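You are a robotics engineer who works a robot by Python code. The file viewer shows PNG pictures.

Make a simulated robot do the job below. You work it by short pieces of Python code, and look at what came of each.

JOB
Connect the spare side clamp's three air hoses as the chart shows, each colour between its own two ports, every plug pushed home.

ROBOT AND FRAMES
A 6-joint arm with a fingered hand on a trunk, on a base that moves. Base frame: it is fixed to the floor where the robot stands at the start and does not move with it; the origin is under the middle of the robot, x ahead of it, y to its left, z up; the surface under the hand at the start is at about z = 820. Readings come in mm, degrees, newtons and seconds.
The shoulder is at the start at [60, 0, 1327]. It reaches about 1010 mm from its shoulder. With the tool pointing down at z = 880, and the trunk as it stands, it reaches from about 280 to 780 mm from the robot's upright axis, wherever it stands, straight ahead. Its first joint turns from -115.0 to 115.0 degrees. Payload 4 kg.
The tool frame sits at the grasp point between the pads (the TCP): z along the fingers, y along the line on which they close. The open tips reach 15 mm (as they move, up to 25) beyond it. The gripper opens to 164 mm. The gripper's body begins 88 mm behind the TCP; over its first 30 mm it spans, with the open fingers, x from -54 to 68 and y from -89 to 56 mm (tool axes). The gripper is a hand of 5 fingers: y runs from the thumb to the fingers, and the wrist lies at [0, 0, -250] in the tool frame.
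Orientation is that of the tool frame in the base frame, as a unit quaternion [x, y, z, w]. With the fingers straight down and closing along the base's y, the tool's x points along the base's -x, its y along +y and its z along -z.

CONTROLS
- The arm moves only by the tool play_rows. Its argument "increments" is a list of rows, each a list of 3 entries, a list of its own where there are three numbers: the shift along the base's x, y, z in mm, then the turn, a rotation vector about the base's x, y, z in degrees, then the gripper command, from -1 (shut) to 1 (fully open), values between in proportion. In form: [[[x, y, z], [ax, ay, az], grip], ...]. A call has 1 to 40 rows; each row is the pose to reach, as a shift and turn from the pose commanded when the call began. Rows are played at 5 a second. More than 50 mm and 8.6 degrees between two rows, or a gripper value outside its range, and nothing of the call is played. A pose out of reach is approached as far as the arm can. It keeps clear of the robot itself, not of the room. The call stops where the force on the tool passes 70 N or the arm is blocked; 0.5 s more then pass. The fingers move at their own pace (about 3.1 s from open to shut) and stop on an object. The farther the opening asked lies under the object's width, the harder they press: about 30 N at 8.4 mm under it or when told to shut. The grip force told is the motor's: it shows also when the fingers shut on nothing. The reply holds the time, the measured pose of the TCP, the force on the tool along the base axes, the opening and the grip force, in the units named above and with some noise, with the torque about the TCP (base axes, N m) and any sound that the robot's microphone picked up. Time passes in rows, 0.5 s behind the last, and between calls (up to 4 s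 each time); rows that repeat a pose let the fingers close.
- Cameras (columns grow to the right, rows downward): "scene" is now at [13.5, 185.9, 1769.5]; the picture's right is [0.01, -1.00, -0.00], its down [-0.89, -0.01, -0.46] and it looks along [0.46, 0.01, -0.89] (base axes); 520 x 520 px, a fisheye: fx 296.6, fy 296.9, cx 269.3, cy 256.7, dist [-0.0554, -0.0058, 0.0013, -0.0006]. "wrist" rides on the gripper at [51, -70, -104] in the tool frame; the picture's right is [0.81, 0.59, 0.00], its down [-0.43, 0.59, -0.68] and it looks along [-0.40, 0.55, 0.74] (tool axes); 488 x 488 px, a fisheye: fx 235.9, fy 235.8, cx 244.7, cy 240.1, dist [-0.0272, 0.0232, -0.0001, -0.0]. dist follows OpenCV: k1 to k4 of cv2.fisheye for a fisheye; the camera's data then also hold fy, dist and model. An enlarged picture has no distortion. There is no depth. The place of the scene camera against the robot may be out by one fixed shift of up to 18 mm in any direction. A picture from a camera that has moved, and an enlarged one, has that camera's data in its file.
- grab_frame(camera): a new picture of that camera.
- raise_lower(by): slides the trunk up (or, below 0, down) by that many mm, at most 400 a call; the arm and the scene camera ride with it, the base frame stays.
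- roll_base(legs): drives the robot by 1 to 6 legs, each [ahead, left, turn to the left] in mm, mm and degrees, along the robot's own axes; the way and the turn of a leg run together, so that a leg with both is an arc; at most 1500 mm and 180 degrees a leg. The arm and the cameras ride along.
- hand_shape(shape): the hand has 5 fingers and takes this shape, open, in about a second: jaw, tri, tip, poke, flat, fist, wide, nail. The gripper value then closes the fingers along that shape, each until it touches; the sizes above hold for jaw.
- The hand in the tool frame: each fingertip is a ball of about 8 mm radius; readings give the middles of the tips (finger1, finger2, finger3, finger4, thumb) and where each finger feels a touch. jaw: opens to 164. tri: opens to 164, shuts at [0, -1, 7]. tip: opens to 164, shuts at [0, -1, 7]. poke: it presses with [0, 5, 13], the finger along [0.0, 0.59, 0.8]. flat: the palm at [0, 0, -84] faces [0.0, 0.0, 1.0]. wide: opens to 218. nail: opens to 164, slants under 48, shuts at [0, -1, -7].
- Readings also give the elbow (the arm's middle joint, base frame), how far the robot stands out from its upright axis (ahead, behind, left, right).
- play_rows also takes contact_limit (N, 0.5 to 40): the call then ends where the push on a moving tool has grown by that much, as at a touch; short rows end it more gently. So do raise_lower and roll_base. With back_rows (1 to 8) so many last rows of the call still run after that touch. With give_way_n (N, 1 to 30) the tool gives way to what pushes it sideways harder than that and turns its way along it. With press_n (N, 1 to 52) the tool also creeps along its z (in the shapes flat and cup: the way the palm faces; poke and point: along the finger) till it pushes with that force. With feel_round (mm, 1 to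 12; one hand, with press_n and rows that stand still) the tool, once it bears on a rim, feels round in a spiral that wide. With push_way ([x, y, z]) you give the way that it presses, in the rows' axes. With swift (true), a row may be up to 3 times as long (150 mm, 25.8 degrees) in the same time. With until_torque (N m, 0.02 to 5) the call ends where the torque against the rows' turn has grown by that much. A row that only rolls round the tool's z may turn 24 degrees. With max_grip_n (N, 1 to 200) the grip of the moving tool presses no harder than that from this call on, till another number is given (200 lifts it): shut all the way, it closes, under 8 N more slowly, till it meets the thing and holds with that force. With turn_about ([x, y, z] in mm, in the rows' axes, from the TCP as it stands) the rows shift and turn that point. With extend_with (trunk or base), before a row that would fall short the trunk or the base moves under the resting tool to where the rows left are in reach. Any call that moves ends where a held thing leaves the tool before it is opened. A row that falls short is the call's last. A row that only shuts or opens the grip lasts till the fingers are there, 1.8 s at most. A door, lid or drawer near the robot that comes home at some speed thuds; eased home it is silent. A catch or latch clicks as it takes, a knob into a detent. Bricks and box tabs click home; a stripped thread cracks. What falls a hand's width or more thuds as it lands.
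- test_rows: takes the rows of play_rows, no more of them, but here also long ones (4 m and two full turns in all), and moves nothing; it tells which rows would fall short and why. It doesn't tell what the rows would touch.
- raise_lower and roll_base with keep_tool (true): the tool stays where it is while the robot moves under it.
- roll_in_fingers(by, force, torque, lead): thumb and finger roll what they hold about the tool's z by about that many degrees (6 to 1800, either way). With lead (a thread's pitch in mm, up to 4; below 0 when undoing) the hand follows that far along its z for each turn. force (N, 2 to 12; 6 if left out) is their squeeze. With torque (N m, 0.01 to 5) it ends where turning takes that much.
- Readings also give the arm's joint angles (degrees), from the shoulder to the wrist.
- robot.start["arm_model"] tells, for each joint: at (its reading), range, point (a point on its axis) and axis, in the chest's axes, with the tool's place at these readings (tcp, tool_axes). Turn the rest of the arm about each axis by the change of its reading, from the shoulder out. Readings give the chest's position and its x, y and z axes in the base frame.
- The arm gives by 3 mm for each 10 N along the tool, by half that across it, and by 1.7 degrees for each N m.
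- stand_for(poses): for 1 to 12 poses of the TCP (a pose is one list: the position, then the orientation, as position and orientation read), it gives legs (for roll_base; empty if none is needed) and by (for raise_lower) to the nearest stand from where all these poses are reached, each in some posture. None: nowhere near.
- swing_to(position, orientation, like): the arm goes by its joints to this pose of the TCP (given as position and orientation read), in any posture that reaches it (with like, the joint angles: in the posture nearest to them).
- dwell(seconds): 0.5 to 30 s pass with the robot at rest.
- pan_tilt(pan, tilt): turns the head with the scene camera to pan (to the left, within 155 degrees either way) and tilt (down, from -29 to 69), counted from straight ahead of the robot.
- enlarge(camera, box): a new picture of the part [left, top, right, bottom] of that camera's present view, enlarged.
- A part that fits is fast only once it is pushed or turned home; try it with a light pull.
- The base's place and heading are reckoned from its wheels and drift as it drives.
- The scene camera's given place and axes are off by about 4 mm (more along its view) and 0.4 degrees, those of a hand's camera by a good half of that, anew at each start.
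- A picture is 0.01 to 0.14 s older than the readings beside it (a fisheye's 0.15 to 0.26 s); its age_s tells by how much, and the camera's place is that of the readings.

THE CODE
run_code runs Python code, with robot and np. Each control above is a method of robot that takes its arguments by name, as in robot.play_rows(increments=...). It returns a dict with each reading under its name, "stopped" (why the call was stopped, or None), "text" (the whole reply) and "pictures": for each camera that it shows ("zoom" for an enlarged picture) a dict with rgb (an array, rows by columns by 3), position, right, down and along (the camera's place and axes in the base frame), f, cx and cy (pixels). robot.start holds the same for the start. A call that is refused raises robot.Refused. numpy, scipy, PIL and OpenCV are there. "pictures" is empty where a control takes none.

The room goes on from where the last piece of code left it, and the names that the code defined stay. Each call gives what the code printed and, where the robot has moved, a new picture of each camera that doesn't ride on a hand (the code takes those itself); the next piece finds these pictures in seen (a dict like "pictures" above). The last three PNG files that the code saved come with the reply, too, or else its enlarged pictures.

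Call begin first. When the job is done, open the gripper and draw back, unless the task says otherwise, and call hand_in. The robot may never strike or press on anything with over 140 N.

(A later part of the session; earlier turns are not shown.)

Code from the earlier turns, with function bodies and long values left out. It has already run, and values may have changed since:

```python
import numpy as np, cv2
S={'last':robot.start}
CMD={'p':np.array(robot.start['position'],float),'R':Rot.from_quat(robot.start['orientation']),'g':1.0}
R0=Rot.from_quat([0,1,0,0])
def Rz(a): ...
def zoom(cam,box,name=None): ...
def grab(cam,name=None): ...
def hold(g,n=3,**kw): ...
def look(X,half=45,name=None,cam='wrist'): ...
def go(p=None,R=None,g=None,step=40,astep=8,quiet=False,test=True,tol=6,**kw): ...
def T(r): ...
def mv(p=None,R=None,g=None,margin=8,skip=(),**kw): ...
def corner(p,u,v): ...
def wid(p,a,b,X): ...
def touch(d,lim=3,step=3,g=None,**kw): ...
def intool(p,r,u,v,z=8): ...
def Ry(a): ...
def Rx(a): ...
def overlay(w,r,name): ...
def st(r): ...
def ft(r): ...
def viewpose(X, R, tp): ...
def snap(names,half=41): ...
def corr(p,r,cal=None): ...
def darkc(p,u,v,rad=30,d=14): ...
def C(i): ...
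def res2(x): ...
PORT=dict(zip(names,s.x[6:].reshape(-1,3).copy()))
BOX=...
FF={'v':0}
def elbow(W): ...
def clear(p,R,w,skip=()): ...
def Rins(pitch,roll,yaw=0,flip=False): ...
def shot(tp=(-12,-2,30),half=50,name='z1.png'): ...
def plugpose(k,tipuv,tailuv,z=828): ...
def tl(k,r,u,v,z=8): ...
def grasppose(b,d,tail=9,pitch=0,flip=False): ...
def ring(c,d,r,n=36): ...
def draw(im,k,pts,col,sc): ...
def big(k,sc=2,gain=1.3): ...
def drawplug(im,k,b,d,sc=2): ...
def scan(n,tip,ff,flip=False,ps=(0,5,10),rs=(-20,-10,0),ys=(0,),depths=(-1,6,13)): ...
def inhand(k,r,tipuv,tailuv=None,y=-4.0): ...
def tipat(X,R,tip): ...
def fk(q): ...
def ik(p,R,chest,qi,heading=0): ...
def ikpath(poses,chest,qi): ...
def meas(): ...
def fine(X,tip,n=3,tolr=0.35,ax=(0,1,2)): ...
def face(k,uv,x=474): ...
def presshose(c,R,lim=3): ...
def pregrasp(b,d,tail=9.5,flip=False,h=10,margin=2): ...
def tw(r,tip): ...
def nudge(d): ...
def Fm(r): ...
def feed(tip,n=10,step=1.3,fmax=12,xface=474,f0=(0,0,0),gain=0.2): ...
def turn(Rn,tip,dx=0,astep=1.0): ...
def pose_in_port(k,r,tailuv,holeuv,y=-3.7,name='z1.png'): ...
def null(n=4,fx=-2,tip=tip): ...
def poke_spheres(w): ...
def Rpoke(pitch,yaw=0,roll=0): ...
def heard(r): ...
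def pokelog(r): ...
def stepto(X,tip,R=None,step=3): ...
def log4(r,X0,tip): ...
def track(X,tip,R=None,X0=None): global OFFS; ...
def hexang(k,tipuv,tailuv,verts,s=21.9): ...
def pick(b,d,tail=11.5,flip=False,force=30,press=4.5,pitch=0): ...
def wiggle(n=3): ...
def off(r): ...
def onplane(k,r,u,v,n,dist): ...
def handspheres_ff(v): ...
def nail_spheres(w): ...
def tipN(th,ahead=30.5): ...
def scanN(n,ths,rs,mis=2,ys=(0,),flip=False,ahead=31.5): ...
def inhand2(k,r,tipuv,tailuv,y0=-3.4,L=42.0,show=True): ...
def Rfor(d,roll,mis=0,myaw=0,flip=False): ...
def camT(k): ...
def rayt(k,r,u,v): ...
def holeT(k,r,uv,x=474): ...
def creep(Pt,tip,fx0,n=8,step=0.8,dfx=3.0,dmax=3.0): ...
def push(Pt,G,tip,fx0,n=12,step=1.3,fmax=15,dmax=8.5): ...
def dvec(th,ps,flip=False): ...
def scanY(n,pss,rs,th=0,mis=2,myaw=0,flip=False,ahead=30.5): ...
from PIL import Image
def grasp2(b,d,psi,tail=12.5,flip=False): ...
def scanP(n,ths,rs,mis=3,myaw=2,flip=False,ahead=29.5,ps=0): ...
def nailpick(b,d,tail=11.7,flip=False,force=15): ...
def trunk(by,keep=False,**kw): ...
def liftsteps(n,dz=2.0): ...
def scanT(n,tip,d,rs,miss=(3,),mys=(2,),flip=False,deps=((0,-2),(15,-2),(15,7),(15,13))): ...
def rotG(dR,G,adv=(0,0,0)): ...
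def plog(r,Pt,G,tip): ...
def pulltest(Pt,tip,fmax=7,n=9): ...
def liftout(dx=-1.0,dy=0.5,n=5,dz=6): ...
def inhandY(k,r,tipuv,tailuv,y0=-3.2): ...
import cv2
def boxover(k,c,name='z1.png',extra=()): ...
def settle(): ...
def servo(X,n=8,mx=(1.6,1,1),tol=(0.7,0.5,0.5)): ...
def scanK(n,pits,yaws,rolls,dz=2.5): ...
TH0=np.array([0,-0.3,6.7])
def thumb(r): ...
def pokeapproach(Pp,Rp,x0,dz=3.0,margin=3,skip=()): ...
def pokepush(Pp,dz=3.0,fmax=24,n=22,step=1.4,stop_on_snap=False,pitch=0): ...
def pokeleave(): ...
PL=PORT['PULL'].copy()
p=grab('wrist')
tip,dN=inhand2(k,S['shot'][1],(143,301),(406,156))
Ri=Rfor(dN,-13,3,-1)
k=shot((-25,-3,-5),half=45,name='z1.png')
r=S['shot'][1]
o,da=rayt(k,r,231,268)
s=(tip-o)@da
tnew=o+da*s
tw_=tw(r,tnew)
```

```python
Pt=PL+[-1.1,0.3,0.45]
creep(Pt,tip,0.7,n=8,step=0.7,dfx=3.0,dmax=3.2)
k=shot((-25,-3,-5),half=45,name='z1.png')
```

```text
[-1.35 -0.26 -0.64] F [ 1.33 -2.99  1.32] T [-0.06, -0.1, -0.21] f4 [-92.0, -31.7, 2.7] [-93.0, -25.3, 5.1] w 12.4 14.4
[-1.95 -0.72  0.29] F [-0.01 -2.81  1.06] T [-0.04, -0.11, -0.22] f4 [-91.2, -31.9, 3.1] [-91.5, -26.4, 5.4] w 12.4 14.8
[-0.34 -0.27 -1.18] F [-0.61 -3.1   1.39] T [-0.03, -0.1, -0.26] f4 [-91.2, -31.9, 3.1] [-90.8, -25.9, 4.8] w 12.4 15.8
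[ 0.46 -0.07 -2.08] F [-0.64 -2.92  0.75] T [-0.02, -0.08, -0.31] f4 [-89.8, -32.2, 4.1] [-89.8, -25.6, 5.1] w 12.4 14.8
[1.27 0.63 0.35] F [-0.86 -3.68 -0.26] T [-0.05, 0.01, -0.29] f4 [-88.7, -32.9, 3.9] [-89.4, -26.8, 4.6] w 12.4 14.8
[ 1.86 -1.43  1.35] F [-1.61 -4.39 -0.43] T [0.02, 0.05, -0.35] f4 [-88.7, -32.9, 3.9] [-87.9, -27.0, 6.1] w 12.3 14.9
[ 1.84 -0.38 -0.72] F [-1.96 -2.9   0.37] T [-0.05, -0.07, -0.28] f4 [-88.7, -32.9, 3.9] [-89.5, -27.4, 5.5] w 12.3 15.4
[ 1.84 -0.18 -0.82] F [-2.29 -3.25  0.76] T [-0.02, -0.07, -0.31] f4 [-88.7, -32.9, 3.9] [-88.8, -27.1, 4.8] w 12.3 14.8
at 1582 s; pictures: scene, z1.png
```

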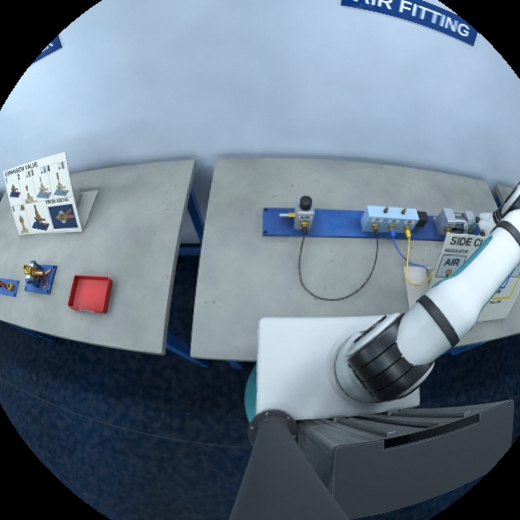

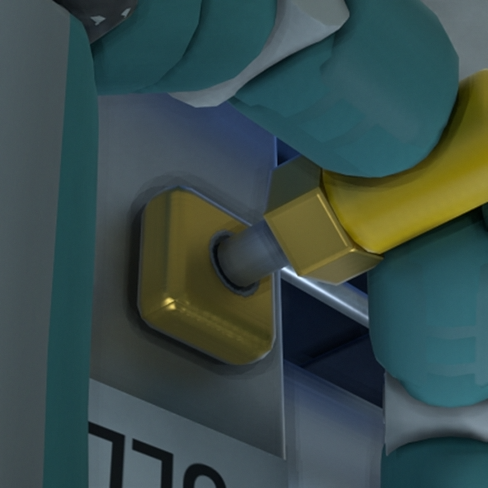

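```python
G=np.array([0,-3.4,-5.8])
r=hold(-1,2,max_grip_n=28); FF['v']=28
r=push(Pt,G,tip,0,n=7,step=1.3,fmax=9,dmax=6.5)
t,R=T(r); Rn=Ry(-5)*R; print(clear(t+R.apply(G)-Rn.apply(G),Rn,10,('portPULL',))[:5])
for i in range(2):
    r=rotG(Ry(-2.3),G); plog(r,Pt,G,tip)
r=push(Pt,G,tip,0,n=14,step=1.3,fmax=26,dmax=18)
k=shot((-25,-3,-5),half=45,name='z1.png'); st(S['last'])
```

```text
depth 3.7 G [ 0.66 -1.76] F [-3.72 -4.27 -1.19] T [-0.04, 0.0, -0.36] w 11.8 28.2 touch [5.0, 5.8, -8.0] [-5.1, 5.3, -5.9] [0.0, -7.6, -8.0] []
depth 4.2 G [ 0.05 -0.67] F [-5.1  -3.66 -1.6 ] T [-0.02, 0.04, -0.36] w 11.8 28.4 touch [4.8, 6.8, -7.2] [-5.4, 6.7, -5.4] [-0.3, -8.5, -7.9] []
depth 4.5 G [ 0.35 -0.57] F [-6.01 -4.74 -1.98] T [-0.01, 0.04, -0.41] w 11.8 28.3 touch [4.8, 6.4, -8.0] [-4.7, 6.1, -5.7] [0.4, -8.5, -7.8] []
depth 6.0 G [ 0.85 -0.67] F [-5.44 -5.   -3.41] T [0.0, 0.09, -0.35] w 11.8 27.7 touch [4.7, 7.1, -5.9] [-4.7, 5.9, -6.5] [0.0, -7.8, -7.5] []
depth 6.5 G [ 0.65 -0.37] F [-7.07 -4.37 -3.58] T [-0.02, 0.08, -0.37] w 11.8 28.2 touch [5.2, 7.2, -6.9] [-3.5, 5.2, -5.8] [0.3, -8.3, -7.5] []
[(-5.1, 'cap2', 'f4'), (5.4, 'prod', 'f4'), (5.6, 'rodF', 'f3'), (9.1, 'cbase', 'f1'), (12.8, 'barrel', 'f3')]
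depth 6.5 G [1.37 0.34] F [-6.15 -4.75 -5.63] T [0.0, 0.14, -0.35] w 11.8 touch [3.1, 6.7, -7.3] [-4.3, 5.7, -5.4] [0.0, -8.4, -8.1] []
depth 7.4 G [0.36 0.11] F [-5.03 -4.18 -5.33] T [0.06, 0.17, -0.34] w 12.0 touch [4.2, 6.6, -7.6] [-4.1, 5.5, -5.0] [0.0, -8.5, -8.4] []
depth 7.7 G [ 0.26 -0.19] F [-6.89 -4.2  -4.77] T [0.06, 0.11, -0.31] w 12.0 27.6 touch [3.9, 7.5, -7.6] [-4.2, 6.2, -4.7] [-0.2, -7.5, -8.6] []
depth 8.2 G [ 0.37 -1.28] F [-8.54 -2.6  -3.48] T [0.05, 0.05, -0.32] w 12.0 27.5 touch [5.3, 6.7, -6.9] [-4.9, 6.8, -4.2] [-0.7, -7.5, -8.1] []
depth 7.1 G [ 0.96 -0.69] F [-10.34  -3.49  -4.33] T [0.01, 0.06, -0.33] w 11.9 27.9 touch [5.8, 6.7, -6.8] [-4.0, 6.0, -5.2] [-0.6, -7.9, -7.9] []
depth 9.8 G [-1.54 -0.09] F [-11.68  -2.93  -4.82] T [0.02, 0.06, -0.28] w 11.9 28.6 touch [4.8, 6.4, -7.1] [-2.4, 5.6, -4.9] [0.3, -7.9, -8.1] []
depth 10.0 G [-1.03  0.12] F [-11.77  -4.99  -5.1 ] T [0.05, 0.1, -0.35] w 11.9 27.9 touch [4.6, 7.0, -7.5] [-2.3, 6.6, -5.2] [0.2, -8.4, -7.0] []
depth 9.7 G [-0.14 -0.69] F [-15.14  -5.68  -6.11] T [0.05, 0.04, -0.34] w 11.8 28.1 touch [5.6, 7.5, -7.2] [-3.1, 6.3, -5.7] [0.0, -7.9, -8.4] []
depth 9.9 G [-0.04 -0.69] F [-16.54  -6.81  -6.02] T [0.02, 0.04, -0.36] w 11.8 27.9 touch [4.8, 6.3, -7.7] [-3.7, 6.1, -4.2] [-0.6, -7.9, -8.0] []
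depth 12.9 G [ 0.26 -0.69] F [-15.12  -7.02  -6.35] T [0.08, 0.01, -0.33] w 11.8 28.1 touch [5.1, 7.0, -7.0] [-2.4, 6.4, -4.5] [-0.6, -9.2, -7.7] []
depth 14.4 G [-0.04  1.11] F [-16.54  -7.17  -7.54] T [0.06, -0.07, -0.18] w 11.2 28.0 touch [5.2, 7.6, -6.9] [-2.4, 5.7, -5.2] [0.3, -9.2, -7.0] ['heard: snap']
time: 1594.5 | position: [456.5, -487.3, 866.0] | orientation: [-0.006, 0.992, 0.114, 0.053] | force: [-16.2, -6.9, -8.2] | mean force: [-16.13, -7.28, -7.43] | torque: [0.1, -0.04, -0.23] | gripper_width: 11.2 | finger_force: 27.5 | shape: nail | fingertips: [[100.1, -31.7, 0.3], [7.1, 10.1, -7.4], [-4.5, 9.7, -9.1], [-89.2, -30.9, 4.8], [-0.5, -13.4, -8.8]] | touch: [-, [4.3, 7.0, -7.4], [-2.2, 6.0, -4.9], [-83.7, -22.1, -15.0], [0.3, -9.4, -6.8]] |
at 1595 s; pictures: scene, z1.png
```

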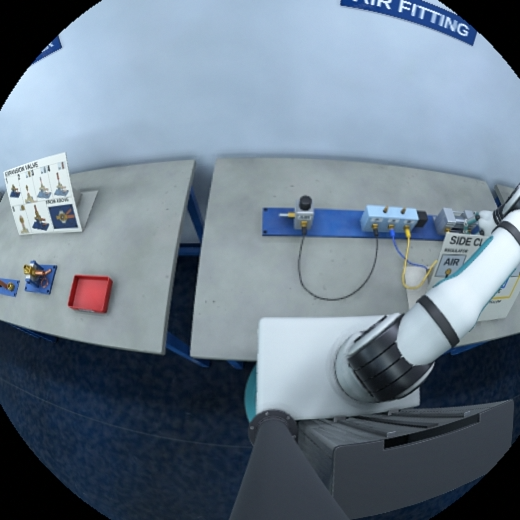

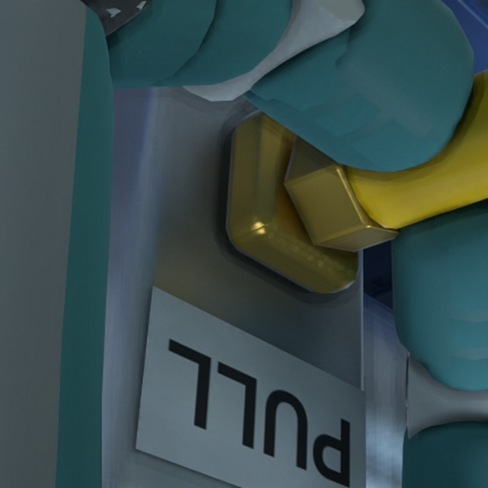

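```python
r=push(Pt+[0,-0.3,0],G,tip,0,n=7,step=1.2,fmax=25,dmax=19)
null(n=4,fx=-5)
r=hold(-0.75,7); FF['v']=0; st(r); print(heard(r))
k=shot((-25,-3,-5),half=45,name='z1.png')
```

```text
depth 14.7 G [0.06 1.01] F [-18.89  -6.54  -6.95] T [0.04, -0.14, -0.17] w 11.1 27.6 touch [4.8, 7.0, -6.6] [-3.1, 6.5, -3.7] [0.2, -9.0, -6.7] []
depth 14.9 G [-0.04  0.91] F [-19.92  -6.09  -5.  ] T [0.08, -0.2, -0.1] w 11.1 27.5 touch [5.3, 7.7, -6.6] [-1.9, 6.0, -5.4] [0.7, -8.6, -7.1] []
depth 15.0 G [-0.65  0.3 ] F [-21.88  -5.74  -2.74] T [0.1, -0.33, -0.11] w 11.1 28.0 touch [4.6, 6.4, -6.6] [-2.3, 6.0, -4.5] [-0.4, -8.8, -7.8] []
depth 15.4 G [ 0.45 -0.4 ] F [-25.43  -6.74  -2.95] T [0.13, -0.38, -0.06] w 11.1 27.9 touch [6.5, 6.5, -6.4] [-0.4, 5.9, -5.4] [-1.0, -9.5, -7.0] []
null [457.4, -487.2, 864.4] [-19.3   -5.28  -1.2 ] [0.12, -0.34, -0.04] 11.1
null [457.2, -487.5, 864.2] [-14.24  -2.96  -1.09] [0.12, -0.27, -0.01] 11.1
null [457.5, -489.5, 863.8] [-7.79 -0.41 -0.55] [0.09, -0.15, -0.02] 11.1
null [457.3, -489.5, 863.9] [-4.22 -1.94 -2.26] [0.09, -0.14, -0.03] 11.1
time: 1603.3 | position: [452.9, -488.3, 864.1] | orientation: [-0.015, 0.992, 0.115, 0.059] | force: [-7.4, -1.4, 0.4] | mean force: [-4.63, -1.1, 0.13] | torque: [0.04, -0.27, 0.23] | gripper_width: 20.6 | finger_force: 0.1 | shape: nail | fingertips: [[109.3, -34.2, -6.9], [10.5, 15.1, -6.9], [-11.0, 15.0, -7.2], [-112.5, -36.5, -11.3], [-1.0, -19.2, -7.0]] | touch: [-, -, [-37.8, 41.1, -25.7], -, -] | 
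[]
at 1604 s; pictures: scene, z1.png
```

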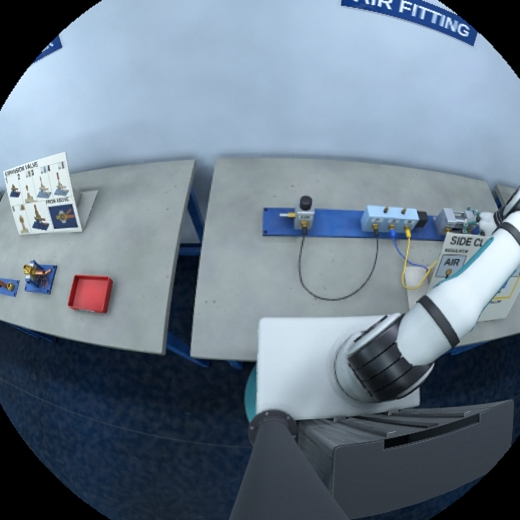

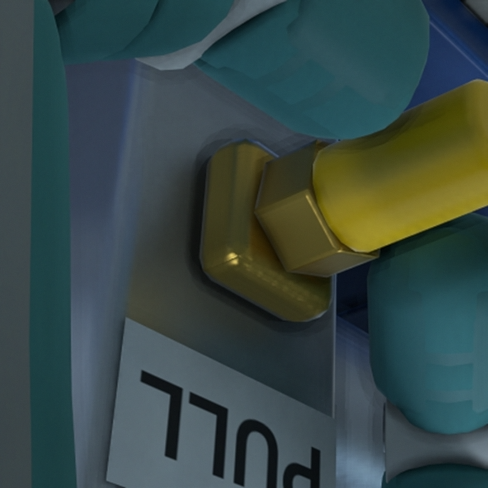

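```python
r=nudge([-3,0,0.5]); print(r['position'],Fm(r),r.get('touch'),heard(r))
r=nudge([-3,0,1]); print(r['position'],Fm(r),r.get('touch'),heard(r))
liftout(dx=-1,dy=-0.3,n=4,dz=6)
BOX['plugPULL']=[444,474,-500,-484,861,878]
r=mv(CMD['p']+[5,-6,50],step=12,margin=-1); r=mv(CMD['p']+[15,0,45],step=15)
ims=[]
for n in ('PULL','PUSH'):
    r=mv([525,PORT[n][1]+45,975],R0,step=15,astep=3); r=settle()
    z=look(PORT[n]+[-8,0,0],half=22); ims.append(z['rgb']); print(n,z['position'])
Image.fromarray(np.hstack(ims)).save('z1.png')
p=grab('wrist'); Image.fromarray(p['rgb']).resize((976,976)).save('z2.png')
```

```text
[452.4, -488.5, 865.0] [-6.31  0.22 -0.43] [None, None, [-38.0, 40.8, -24.6], None, None] []
[452.1, -488.9, 867.3] [-2.07  0.33 -0.24] [None, None, [-38.8, 38.5, -24.2], None, None] []
[450.9, -489.4, 873.7] [-0.19 -0.02 -0.04] None
[450.1, -490.5, 880.1] [-0.22  0.56 -0.03] None
[450.6, -490.5, 885.4] [-0.12  0.18  0.14] None
[449.7, -490.9, 889.4] [ 0.31 -0.5  -0.25] None
clr (9.9, 'cap2', 'f3', np.float64(0.17)) t 1610.3 pos [456.1, -494.9, 941.6] q [-0.009, 0.992, 0.114, 0.055] F [0.6, -0.7, 0.4] T [0.0, 0.03, -0.03] w 20.5 ff 0.0 stopped: None
clr (41.5, 'cap2', 'th', np.float64(0.2)) t 1611.6 pos [470.8, -495.2, 984.8] q [-0.009, 0.992, 0.114, 0.055] F [-0.6, 0.7, 1.1] T [0.01, 0.02, 0.0] w 20.5 ff 0.0 stopped: None
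clr (63.3, 'cap2', 'th', np.float64(1.0)) t 1613.0 pos [525.4, -446.1, 976.7] q [-0.001, 1.0, 0.0, -0.001] F [0.3, 0.5, 0.5] T [0.0, -0.03, 0.02] w 20.5 ff 0.2 stopped: None
PULL [ 473.7 -517.3 1080.2]
clr (62.7, 'cap1', 'f2', np.float64(0.25)) t 1615.2 pos [525.4, -347.0, 975.4] q [-0.001, 1.0, -0.001, 0.0] F [0.7, 0.1, -0.2] T [0.01, -0.03, -0.01] w 20.5 ff 0.0 stopped: None
PUSH [ 474.2 -418.2 1080.1]
at 1616 s; pictures: scene, z1.png, z2.png
```

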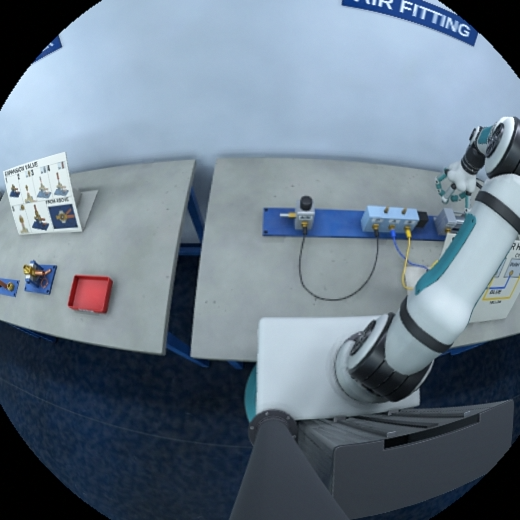

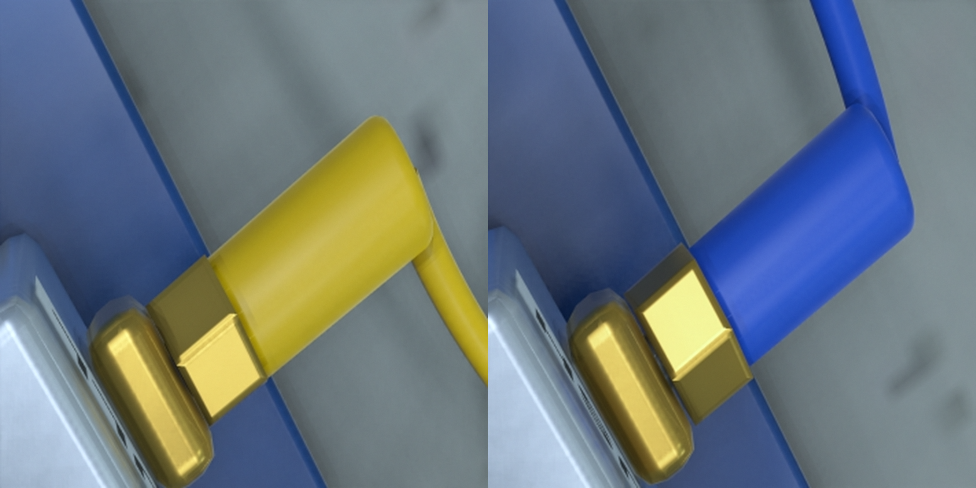

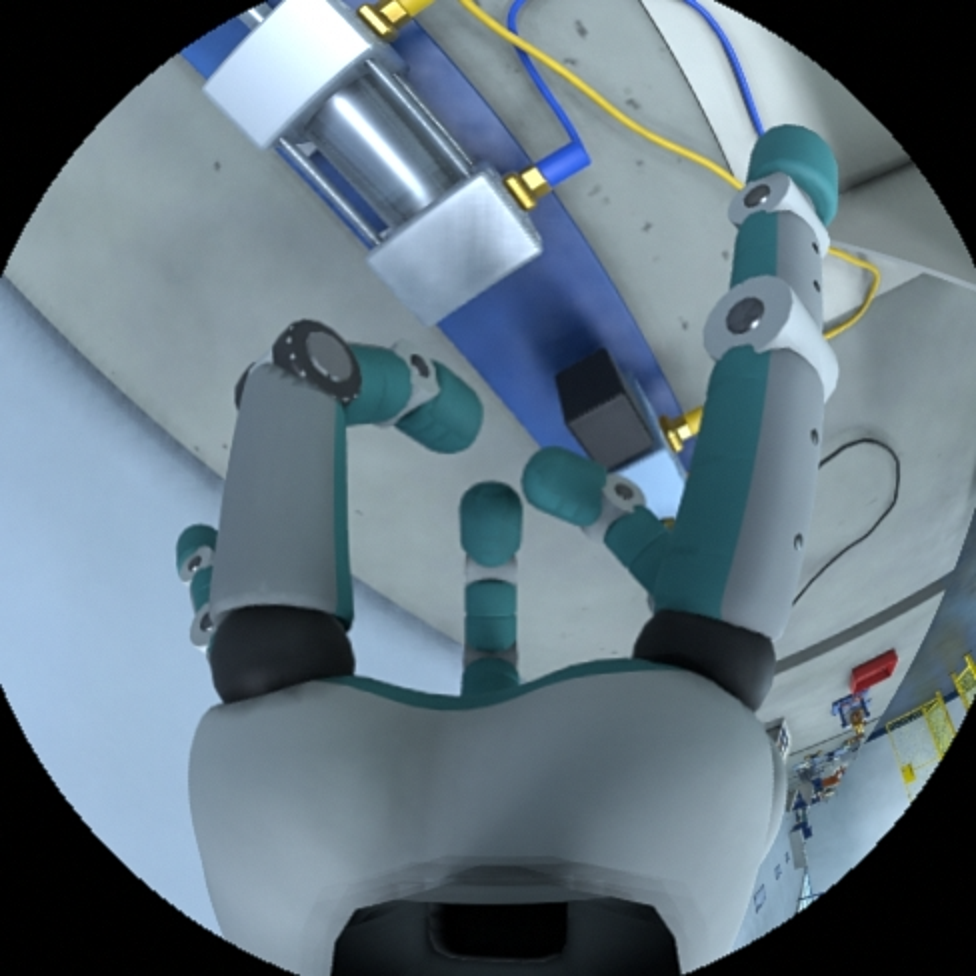

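```python
def survey(names,zt=962):
    ims={}
    for n in names:
        r=mv([525,PORT[n][1]+50,zt if n!='AIR' else 985],R0,step=25,quiet=True); r=settle()
        z=look(PORT[n]+[-3,0,0],half=13); im=np.ascontiguousarray(z['rgb']).copy(); cv2.putText(im,n,(10,30),0,1,(255,0,0),2); ims[n]=im
    return ims
r=robot.dwell(seconds=30); print(heard(r))
order=['PULL','PUSH','B','A','P']
I=survey(order); r=mv([525,-60,990],step=20,quiet=True); I.update(survey(['AIR']))
Image.fromarray(np.vstack([np.hstack([I[n] for n in ('AIR','P','A')]),np.hstack([I[n] for n in ('B','PUSH','PULL')])])).save('z1.png')
```

```text
[]
at 1660 s; pictures: scene, z1.png
```

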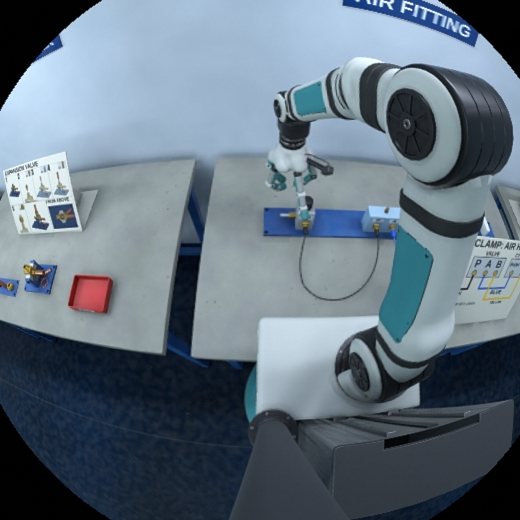

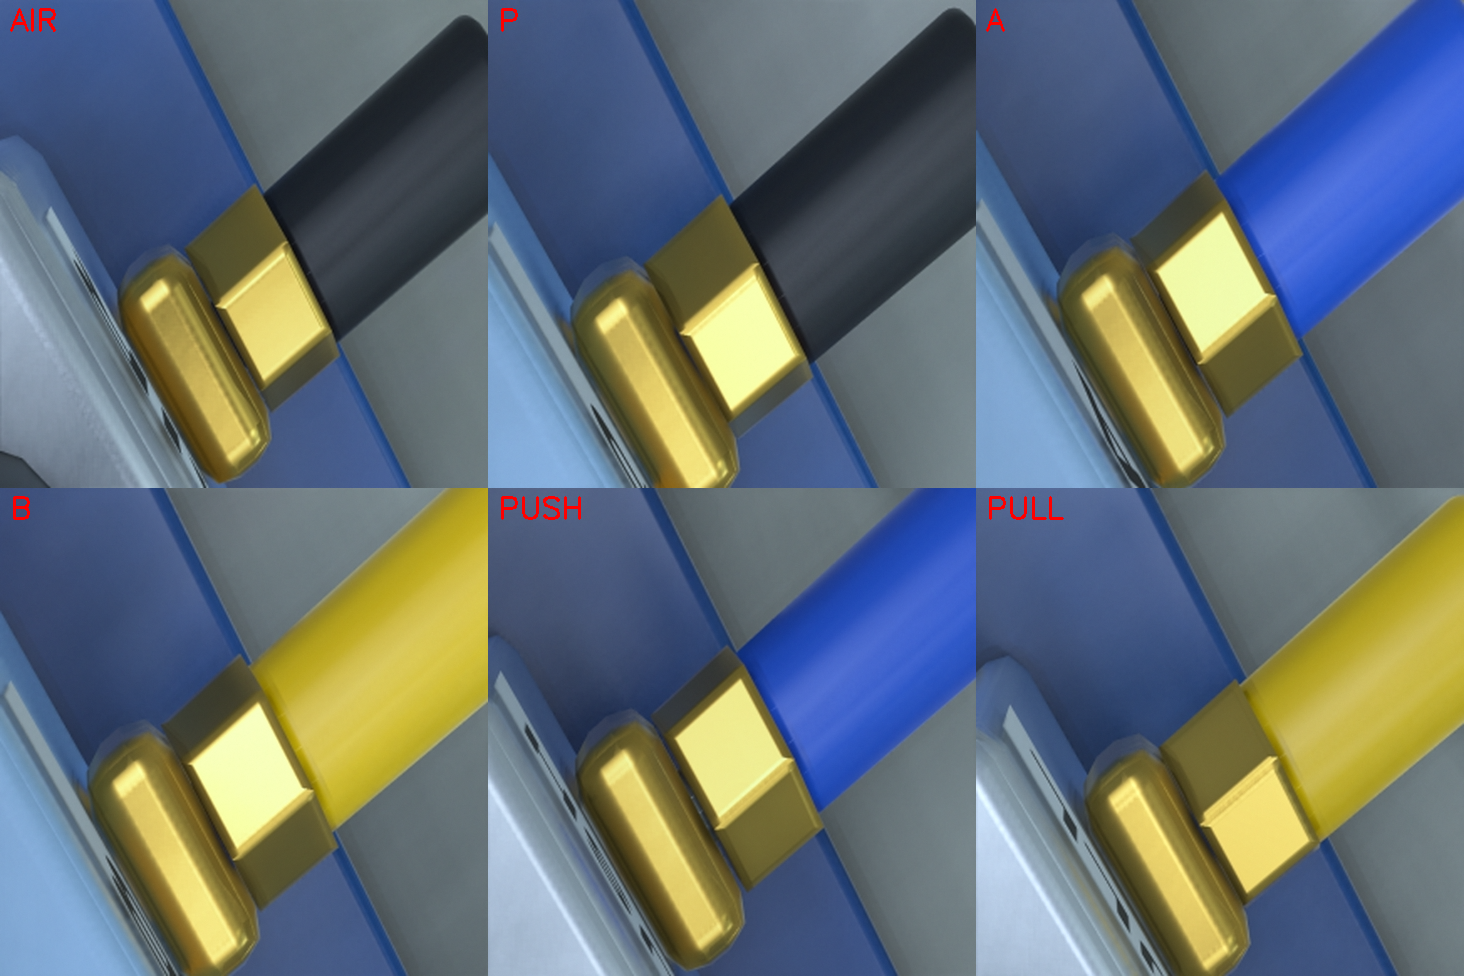

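```python
handspheres=poke_spheres
def scanK2(n,pits,yaws,rolls,dz=2.5):
    for pt in pits:
        for yw in yaws:
            row=[]
            for rl in rolls:
                R=Rpoke(pt,yw,rl); o=[]
                for x in (429,440):
                    o.append(clear(np.array([x,PORT[n][1],PORT[n][2]+dz])-R.apply(TH0),R,0,('plug'+n,))[0])
                row.append('r%d '%rl+' '.join('%.0f %s/%s'%q for q in o))
            print(n,'pitch',pt,'yaw',yw,' | '.join(row))
scanK2('PUSH',(6,9,11),(0,-10,10),(0,-8,8))
scanK2('AIR',(11,14),(0,),(0,))
handspheres=nail_spheres
```

```text
PUSH pitch 6 yaw 0 r0 5 rodF/f3 -2 rodF/f3 | r-8 -0 rodF/f3 -5 rodF/f3 | r8 7 cap1/f3 -0 cap1/f3
PUSH pitch 6 yaw -10 r0 0 cap1/f2 -4 cap1/f2 | r-8 -0 cap1/f2 -7 cap1/f2 | r8 5 cap1/f2 -1 cap1/f2
PUSH pitch 6 yaw 10 r0 1 cap1/f3 -4 rodF/f3 | r-8 -4 rodF/f3 -7 rodF/f3 | r8 -0 cap1/f3 -7 cap1/f3
PUSH pitch 9 yaw 0 r0 8 rodF/f3 2 rodF/f3 | r-8 3 rodF/f3 -2 rodF/f3 | r8 9 cap1/f3 1 cap1/f3
PUSH pitch 9 yaw -10 r0 3 cap1/f2 -3 cap1/f2 | r-8 3 cap1/f2 -4 cap1/f2 | r8 6 cap1/f2 0 cap1/f2
PUSH pitch 9 yaw 10 r0 3 cap1/f3 -3 cap1/f3 | r-8 -0 rodF/f3 -5 rodF/f3 | r8 3 cap1/f3 -4 cap1/f3
PUSH pitch 11 yaw 0 r0 10 chart/palm 4 rodF/f3 | r-8 6 rodF/f3 -0 rodF/f3 | r8 9 chart/arm 2 cap1/f3
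PUSH pitch 11 yaw -10 r0 4 cap1/f2 -3 cap1/f2 | r-8 4 chart/palm -3 cap1/f2 | r8 7 cap1/f2 1 cap1/f2
PUSH pitch 11 yaw 10 r0 4 cap1/f3 -2 cap1/f3 | r-8 2 rodF/f3 -4 rodF/f3 | r8 5 chart/palm -3 cap1/f3
AIR pitch 11 yaw 0 r0 10 reg/f2 2 reg/f2
AIR pitch 14 yaw 0 r0 12 reg/f2 4 reg/f2
at 1660 s; pictures: none, as the robot has not moved
```

```python
r=mv([480,100,1040],R0,step=20)
r=robot.hand_shape(shape='poke'); S['last']=r; handspheres=poke_spheres; CMD['g']=1.0; r=hold(1,3,max_grip_n=200)
r=mv(None,Rz(-90)*R0,astep=8)
Pr=PORT['AIR']+[0,0,0]; Rp=Rpoke(12.5)
print(ikpath([(np.array([428,Pr[1],Pr[2]+h])-Rp.apply(TH0),Rp) for h in (130,60,3)],[0,1,1100],r['joint angles']))
r=mv(np.array([440,Pr[1],1000])-Rp.apply(TH0),Rp,step=20,astep=4)
r=trunk(1100-r['chest position'][2],keep=True)
r=pokeapproach(Pr,Rp,428,skip=('plugAIR',))
r=pokepush(Pr,dz=2.5,fmax=20)
```

```text
clr (49.3, 'knob2', 'th', np.float64(0.1)) t 1661.0 pos [477.8, 100.7, 1038.9] q [-0.002, 1.0, 0.0, 0.002] F [0.9, -0.2, 0.1] T [-0.02, -0.03, 0.02] w 20.5 ff 0.0 stopped: None
clr (83.2, 'knob0', 'th', np.float64(0.03)) t 1666.8 pos [479.5, 99.1, 1038.7] q [0.705, 0.709, -0.004, 0.0] F [-0.7, -0.1, -0.3] T [-0.01, -0.01, 0.03] w 0.0 ff 0.0 stopped: None
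[(array([-17., -10.,   0., 136.,  -5.,  42.,  21.]), 8, np.float64(0.0)), (array([-17.,  -2.,   0., 140.,  -7.,  30.,  23.]), 7, np.float64(0.0)), (array([-17.,   7.,   0., 141., -11.,  20.,  27.]), 6, np.float64(0.0))]
clr (67.9, 'knob0', 'th', np.float64(1.0)) t 1668.1 pos [437.7, 98.8, 1005.3] q [0.7, 0.706, 0.076, 0.077] F [-0.2, 0.0, 0.6] T [-0.01, 0.02, 0.01] w 0.0 ff 0.1 stopped: None
trunk [437.6, 97.0, 1007.1] 0.0 [-16.5, -8.4, 0.0, 134.0, -5.1, 42.6, 19.6] [-0.0, 1.8, 1099.0] None []
clr (32.5, 'knob0', 'f2', np.float64(1.0)) t 1670.6 pos [432.5, 98.7, 934.6] q [0.7, 0.706, 0.075, 0.076] F [-0.1, 0.5, -0.5] T [-0.01, 0.02, -0.01] w 0.0 ff 0.1 stopped: None
clr (20.4, 'reg', 'f2', np.float64(1.0)) t 1672.3 pos [428.0, 99.5, 894.8] q [0.701, 0.705, 0.075, 0.077] F [-0.3, -0.1, -0.6] T [-0.03, 0.0, 0.0] w 0.0 ff 0.0 stopped: None
thumb [428.94  98.28 872.22] touch None F [ 0.28 -0.23 -0.24] others [] []
thumb [430.34  97.48 872.02] touch None F [ 0.07 -0.15 -0.3 ] others [] []
thumb [430.24  97.48 872.02] touch None F [-0.27  0.    0.22] others [] []
thumb [433.34  97.98 873.22] touch None F [-0.18 -0.18 -0.28] others [] []
thumb [433.34  98.08 873.82] touch None F [-0.57 -0.18  0.3 ] others [] []
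thumb [435.34 100.08 872.42] touch None F [-0.47  0.15  0.07] others [] []
thumb [436.1   99.17 869.66] touch None F [-0.53 -0.06  0.1 ] others [] []
thumb [437.53  99.27 870.05] touch None F [-1.94  0.05  0.51] others [] []
thumb [437.95  98.39 871.02] touch [444.79  98.44 870.15] F [-3.43  0.04 -0.12] others [] []
thumb [437.54  98.48 871.72] touch [444.45  98.13 871.47] F [-4.81  0.17  0.11] others [] []
thumb [438.04  98.18 871.82] touch [443.89  97.93 872.67] F [-5.98  0.26  0.  ] others [] []
thumb [437.84  97.98 871.52] touch [444.01  97.73 870.91] F [-9.22  1.46  1.4 ] others [] []
thumb [438.52  98.58 870.72] touch [443.94  97.91 870.24] F [-11.87  -0.04   1.3 ] others [] []
thumb [438.7   98.08 870.92] touch [444.17  98.31 870.63] F [-14.79   1.34   1.26] others [] []
thumb [437.43  98.57 871.74] touch [444.53  98.44 871.98] F [-17.48   3.59  -0.12] others [] []
thumb [437.61  98.75 872.04] touch [442.72  98.69 871.55] F [-18.87   1.94   0.02] others [] []
thumb [438.65  98.18 871.43] touch [443.83  97.91 871.05] F [-21.82   2.35   1.47] others [] []
at 1689 s; pictures: scene
```

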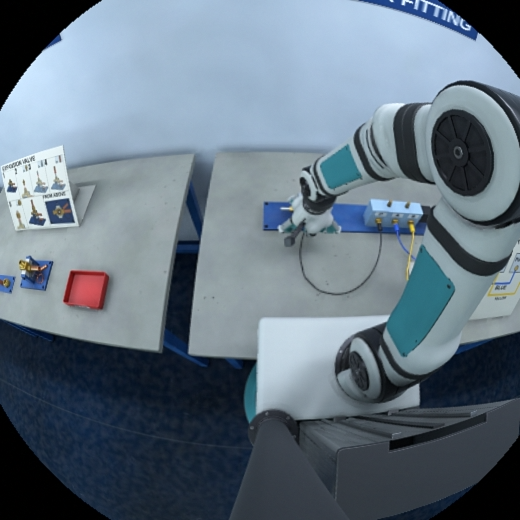

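```python
pokeleave()
r=mv(CMD['p']+[25,0,70],step=18); r=mv([500,-60,1020],Rz(-90)*R0,step=25,astep=4)
r=trunk(30,keep=True)
r=mv([500,-385,1010],step=25)
Pu=PORT['PUSH']+[0,0.5,-0.3]; Rp=Rpoke(10.5,0,1)
r=mv(np.array([455,Pu[1],975])-Rp.apply(TH0),Rp,step=12,astep=3); print(r['joint angles'])
r=pokeapproach(Pu,Rp,429.5,dz=2.5,skip=('plugPUSH',))
k=shot((0,8,12),half=55,name='z1.png')
```

```text
thumb [437.58  99.91 875.88] touch [443.91 100.05 875.52] F [-3.11 -0.21 -0.76] others [] []
thumb [436.92  99.49 878.62] touch None F [-0.32 -0.38  0.24] others [] []
thumb [431.88 100.29 884.73] touch None F [-0.57  0.12  0.48] others [] []
t 1697.6 pos [439.7, 99.1, 945.1] q [0.701, 0.705, 0.076, 0.077] F [-0.2, 0.8, 0.2] T [0.02, 0.04, 0.02] w 0.0 ff 0.0 stopped: None
[]
clr (36.7, 'knob0', 'th', np.float64(0.22)) t 1699.1 pos [465.3, 97.3, 1015.3] q [0.701, 0.705, 0.075, 0.077] F [0.2, -0.1, -1.0] T [0.02, 0.02, 0.03] w 0.0 ff 0.1 stopped: None
clr (62.8, 'knob0', 'th', np.float64(0.05)) t 1701.1 pos [500.7, -58.8, 1020.4] q [0.704, 0.71, 0.001, -0.001] F [-0.2, -0.1, 0.1] T [0.01, -0.01, 0.01] w 0.0 ff 0.0 stopped: None
trunk [500.6, -59.8, 1020.1] 0.0 [8.0, 8.6, 0.0, 116.7, 0.3, 54.7, -8.6] [0.7, 0.6, 1129.4] None []
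clr (66.3, 'm2', 'th', np.float64(0.45)) t 1706.2 pos [499.0, -383.9, 1010.2] q [0.704, 0.71, 0.001, -0.001] F [-0.7, 1.0, 0.4] T [0.01, 0.01, -0.02] w 0.0 ff 0.0 stopped: None
clr (15.0, 'chart', 'cam', np.float64(1.0)) t 1707.7 pos [454.7, -390.6, 982.8] q [0.701, 0.708, 0.056, 0.072] F [0.2, -0.6, 0.3] T [-0.02, 0.01, -0.01] w 0.0 ff 0.0 stopped: None
[47.9, 22.8, 0.0, 104.3, 9.7, 45.3, -54.8]
clr (15.4, 'chart', 'cam', np.float64(0.17)) t 1708.8 pos [434.5, -388.5, 935.3] q [0.701, 0.708, 0.059, 0.069] F [-0.3, -0.7, -0.3] T [0.04, 0.0, 0.01] w 0.0 ff 0.1 stopped: None
clr (18.8, 'cap1', 'f3', np.float64(1.0)) t 1710.4 pos [427.3, -387.1, 896.7] q [0.701, 0.708, 0.059, 0.068] F [-0.3, -0.2, 0.1] T [0.03, -0.02, -0.01] w 0.0 ff 0.0 stopped: None
thumb [ 428.38 -389.58  871.6 ] touch None F [ 0.38  0.1  -0.24] others [] []
at 1715 s; pictures: scene, z1.png
```

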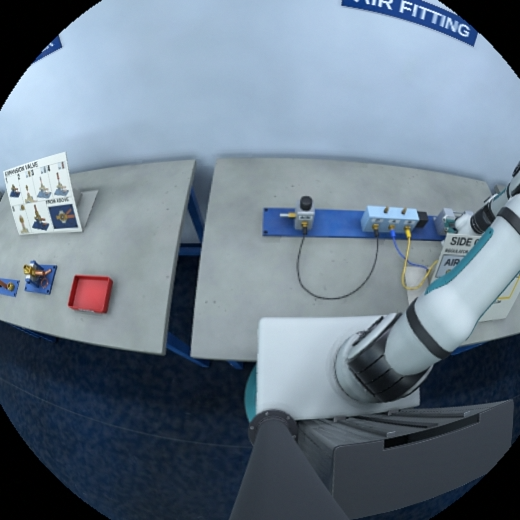

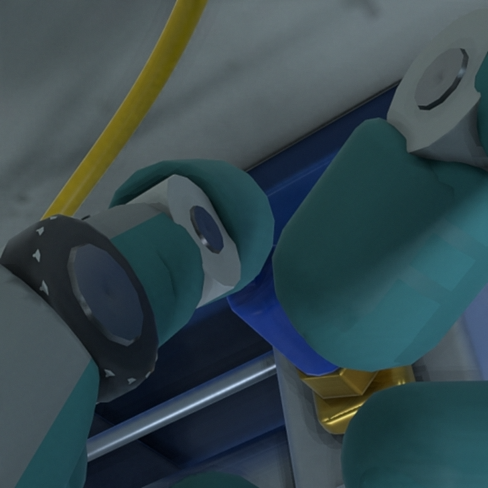

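```python
r=pokepush(Pu,dz=2.5,fmax=20)
print(clear(*T(r),0,('plugPUSH',))[:3])
pokeleave()
r=mv(CMD['p']+[35,0,40],step=12)
r=mv([544,-430,985],Rz(-90)*R0,step=15,astep=3); r=settle()
z1=look(PORT['PUSH']+[-3,0,0],half=14)
r=mv([544,-520,985],step=15); r=settle(); z2=look(PORT['PULL']+[-3,0,0],half=14)
Image.fromarray(np.hstack([z1['rgb'],z2['rgb']])).save('z1.png')
```

```text
thumb [ 429.98 -390.18  871.6 ] touch None F [-0.28  0.02 -0.29] others [] []
thumb [ 431.48 -391.18  870.4 ] touch None F [ 0.02 -0.16  0.07] others [] []
thumb [ 433.48 -390.48  872.1 ] touch None F [ 0.34  0.01 -0.02] others [] []
thumb [ 434.38 -390.98  872.3 ] touch None F [ 0.1  -0.22  0.47] others [] []
thumb [ 434.28 -390.28  871.7 ] touch None F [-0.7   0.78  0.03] others [] []
thumb [ 436.78 -391.6   869.66] touch [ 443.32 -391.74  870.05] F [-2.62  0.67  1.6 ] others [] []
thumb [ 435.7  -392.22  870.04] touch [ 441.69 -391.76  870.63] F [-3.22 -0.07  1.04] others [] []
thumb [ 436.94 -389.9   871.58] touch [ 443.13 -390.27  870.56] F [-3.12 -1.    0.57] others [] []
thumb [ 438.15 -392.04  870.58] touch [ 443.47 -392.2   870.42] F [-6.07  0.14  1.07] others [] []
thumb [ 438.13 -391.54  870.58] touch [ 443.57 -390.88  871.95] F [-10.94  -1.02   1.11] others [] []
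thumb [ 438.83 -390.11  872.99] touch [ 444.43 -389.38  872.85] F [-13.27  -1.82   0.69] others [] []
thumb [ 439.06 -389.59  871.4 ] touch [ 443.85 -390.25  871.34] F [-16.9   -0.93   1.97] others [] []
thumb [ 439.26 -389.29  871.9 ] touch [ 444.36 -389.95  871.79] F [-18.47  -2.47   1.37] others [] []
thumb [ 438.97 -390.3   871.41] touch [ 444.23 -390.06  871.51] F [-21.86  -1.48   2.65] others [] []
[(2.6, 'rodF', 'f3'), (3.8, 'cap1', 'f3'), (14.3, 'barrel', 'f3')]
thumb [ 435.64 -391.95  875.36] touch [ 443.35 -390.68  874.84] F [-2.59  0.67 -0.7 ] others [] []
thumb [ 434.7  -391.38  876.89] touch None F [-0.16  0.22 -0.29] others [] []
thumb [ 433.08 -390.99  884.14] touch None F [ 0.03 -0.02 -0.48] others [] []
t 1735.2 pos [440.0, -391.5, 944.1] q [0.701, 0.707, 0.059, 0.07] F [0.8, 0.0, 0.3] T [-0.02, 0.03, 0.0] w 0.0 ff 0.1 stopped: None
[]
clr (20.8, 'chart', 'cam', np.float64(0.17)) t 1736.6 pos [475.7, -391.2, 984.7] q [0.7, 0.708, 0.058, 0.069] F [-0.1, 0.7, -0.3] T [0.03, 0.05, -0.06] w 0.0 ff 0.0 stopped: None
clr (43.0, 'chart', 'cam', np.float64(0.11)) t 1738.4 pos [545.2, -426.9, 984.3] q [0.704, 0.71, -0.001, -0.001] F [-0.4, 0.4, 1.0] T [0.0, 0.01, 0.0] w 0.0 ff 0.1 stopped: None
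clr (57.8, 'cap2', 'th', np.float64(0.55)) t 1740.6 pos [545.6, -518.4, 985.3] q [0.704, 0.71, 0.0, -0.001] F [-0.3, -0.9, 0.2] T [0.02, -0.01, 0.01] w 0.0 ff 0.1 stopped: None
at 1741 s; pictures: scene, z1.png
```

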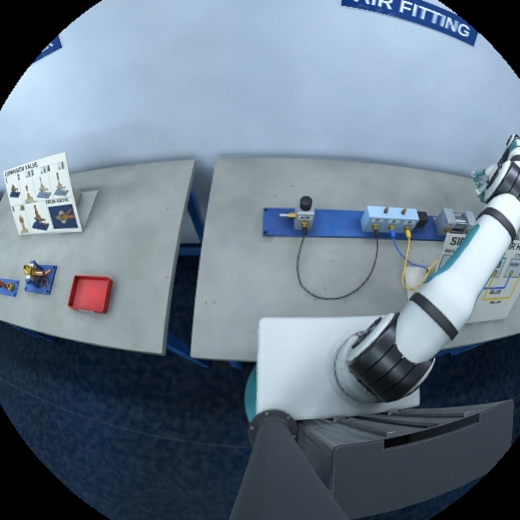

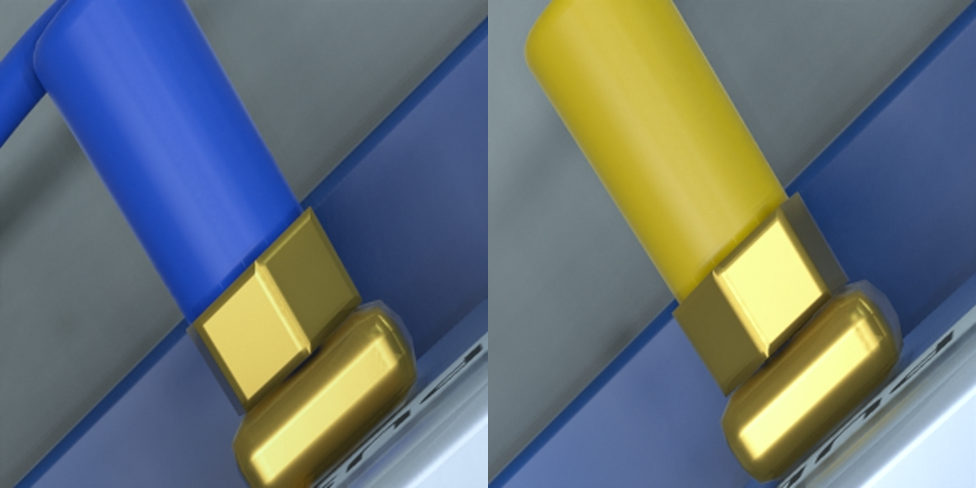

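```python
ims=[]
for n in ('B','A','P','AIR'):
    r=mv([544,PORT[n][1]-40,990],step=25,quiet=True); r=settle(); z=look(PORT[n]+[-3,0,0],half=14)
    im=np.ascontiguousarray(z['rgb']).copy(); cv2.putText(im,n,(10,30),0,1,(255,0,0),2); ims.append(np.array(Image.fromarray(im).resize((360,360))))
Image.fromarray(np.hstack(ims)).save('z1.png')
r=mv([480,150,1060],Rz(-45)*R0,step=25,astep=6)
r=robot.hand_shape(shape='jaw'); S['last']=r; handspheres=nail_spheres; r=hold(1,6,max_grip_n=200)
r=trunk(190)
r=go([400,330,1250],step=25); st(r)
z=zoom('scene',[250,170,520,380],'z2.png')
Image.fromarray(np.hstack([robot.start['pictures']['scene']['rgb'],grab('scene')['rgb']])).save('z3.png')
print(robot.start['pictures']['scene']['position'],grab('scene')['position'])
```

```text
clr (45.5, 'knob1', 'th', np.float64(0.06)) t 1753.4 pos [481.3, 150.8, 1059.1] q [0.379, 0.925, -0.001, -0.002] F [0.2, 1.1, -0.6] T [0.04, -0.02, 0.01] w 0.0 ff 0.1 stopped: None
trunk [480.5, 151.7, 1248.2] 163.7 [-19.6, 6.0, 0.0, 113.7, 0.0, 60.5, -25.9] [0.8, 2.2, 1318.9] None []
t 1761.0 pos [398.7, 329.4, 1251.2] q [0.379, 0.925, -0.001, -0.002] F [-1.2, -1.1, 0.0] T [-0.05, -0.03, -0.01] w 163.7 ff 0.0 stopped: None
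time: 1761.0 | position: [398.7, 329.4, 1251.2] | orientation: [0.379, 0.925, -0.001, -0.002] | force: [-1.2, -1.1, 0.0] | torque: [-0.05, -0.03, -0.01] | gripper_width: 163.7 | finger_force: 0.0 | shape: jaw | fingertips: [[86.5, -28.1, 6.5], [51.7, 72.2, 6.7], [-53.4, 72.8, 7.4], [-84.5, -27.8, 6.2], [-0.3, -90.8, 7.2]] | 
[  13.5  185.9 1769.5] [  13.4  190.  1761.1]
at 1761 s; pictures: scene, z1.png, z2.png, z3.png
```

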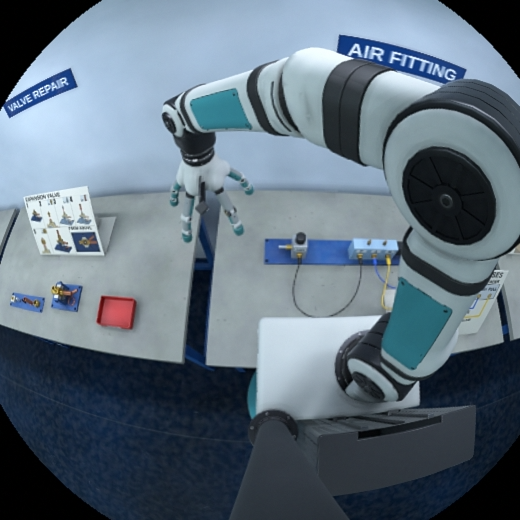

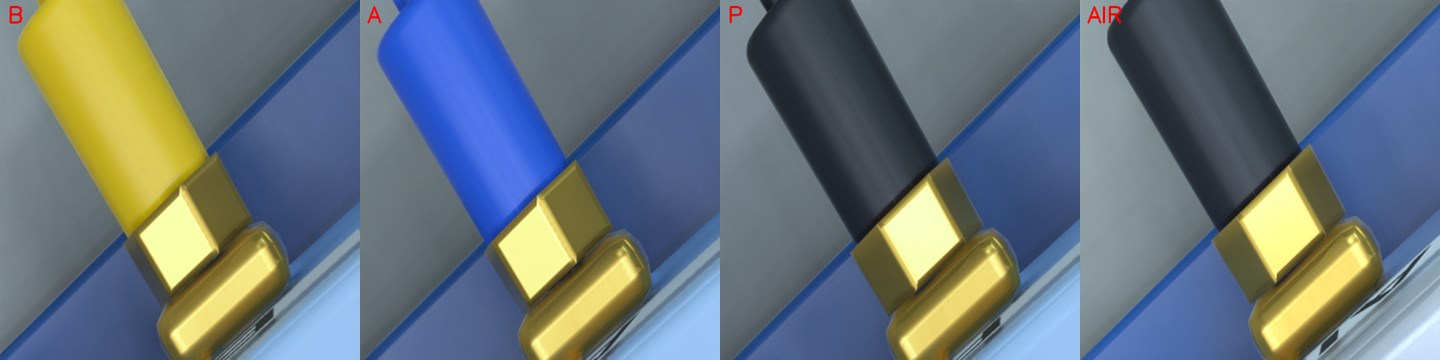

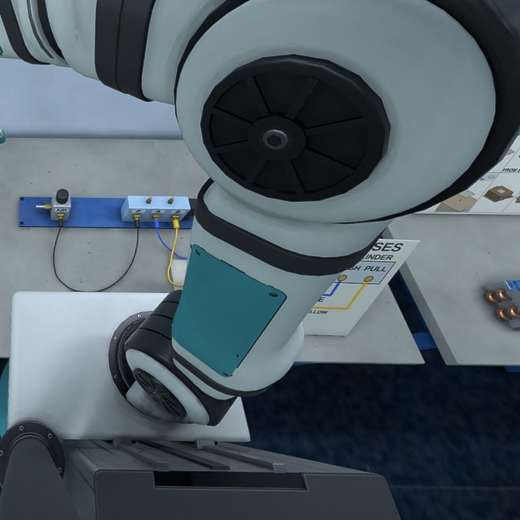

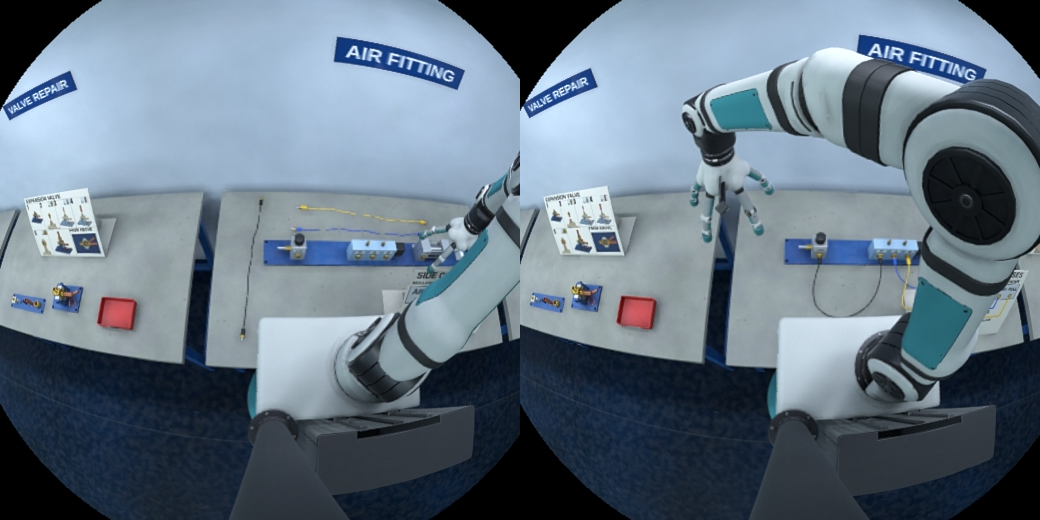

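```python
r=go([590,330,1180],step=25); r=robot.dwell(seconds=5); print(heard(r)); st(r)
z=zoom('scene',[400,235,520,355],'z1.png'); z=zoom('scene',[255,180,475,400],'z2.png')
```

```text
t 1763.2 pos [592.1, 327.8, 1181.0] q [0.379, 0.925, -0.002, -0.003] F [0.1, -0.9, -0.1] T [-0.01, 0.0, -0.01] w 163.7 ff 0.1 stopped: None
[]
time: 1768.2 | position: [591.8, 327.9, 1181.0] | orientation: [0.379, 0.925, -0.001, -0.002] | force: [-0.6, -0.1, 0.3] | mean force: [0.02, -0.07, 0.02] | torque: [-0.04, 0.02, 0.0] | gripper_width: 163.7 | finger_force: 0.1 | shape: jaw | fingertips: [[86.5, -28.1, 6.5], [51.7, 72.2, 6.7], [-53.4, 72.8, 7.4], [-84.5, -27.8, 6.2], [-0.3, -90.8, 7.2]] |
at 1768 s; pictures: scene, z1.png, z2.png
```

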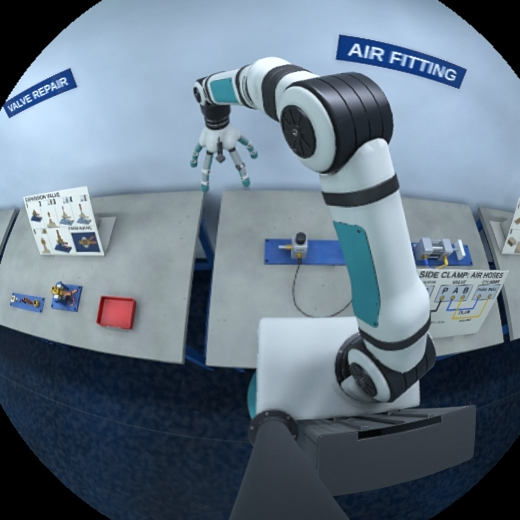

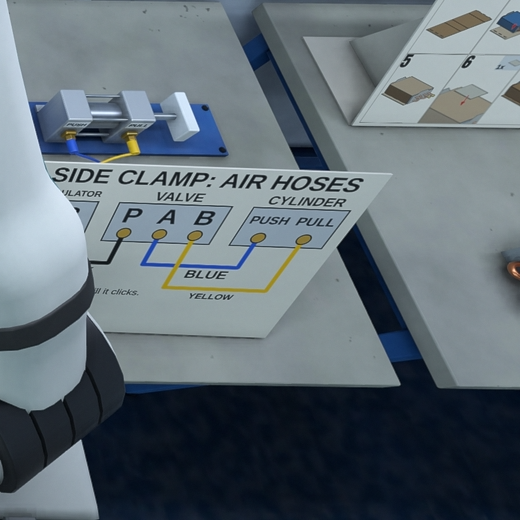

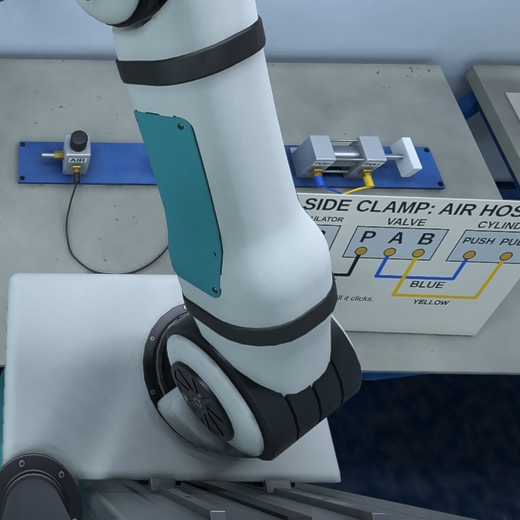

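Request:
hand_in()

```text
Handed in.
```

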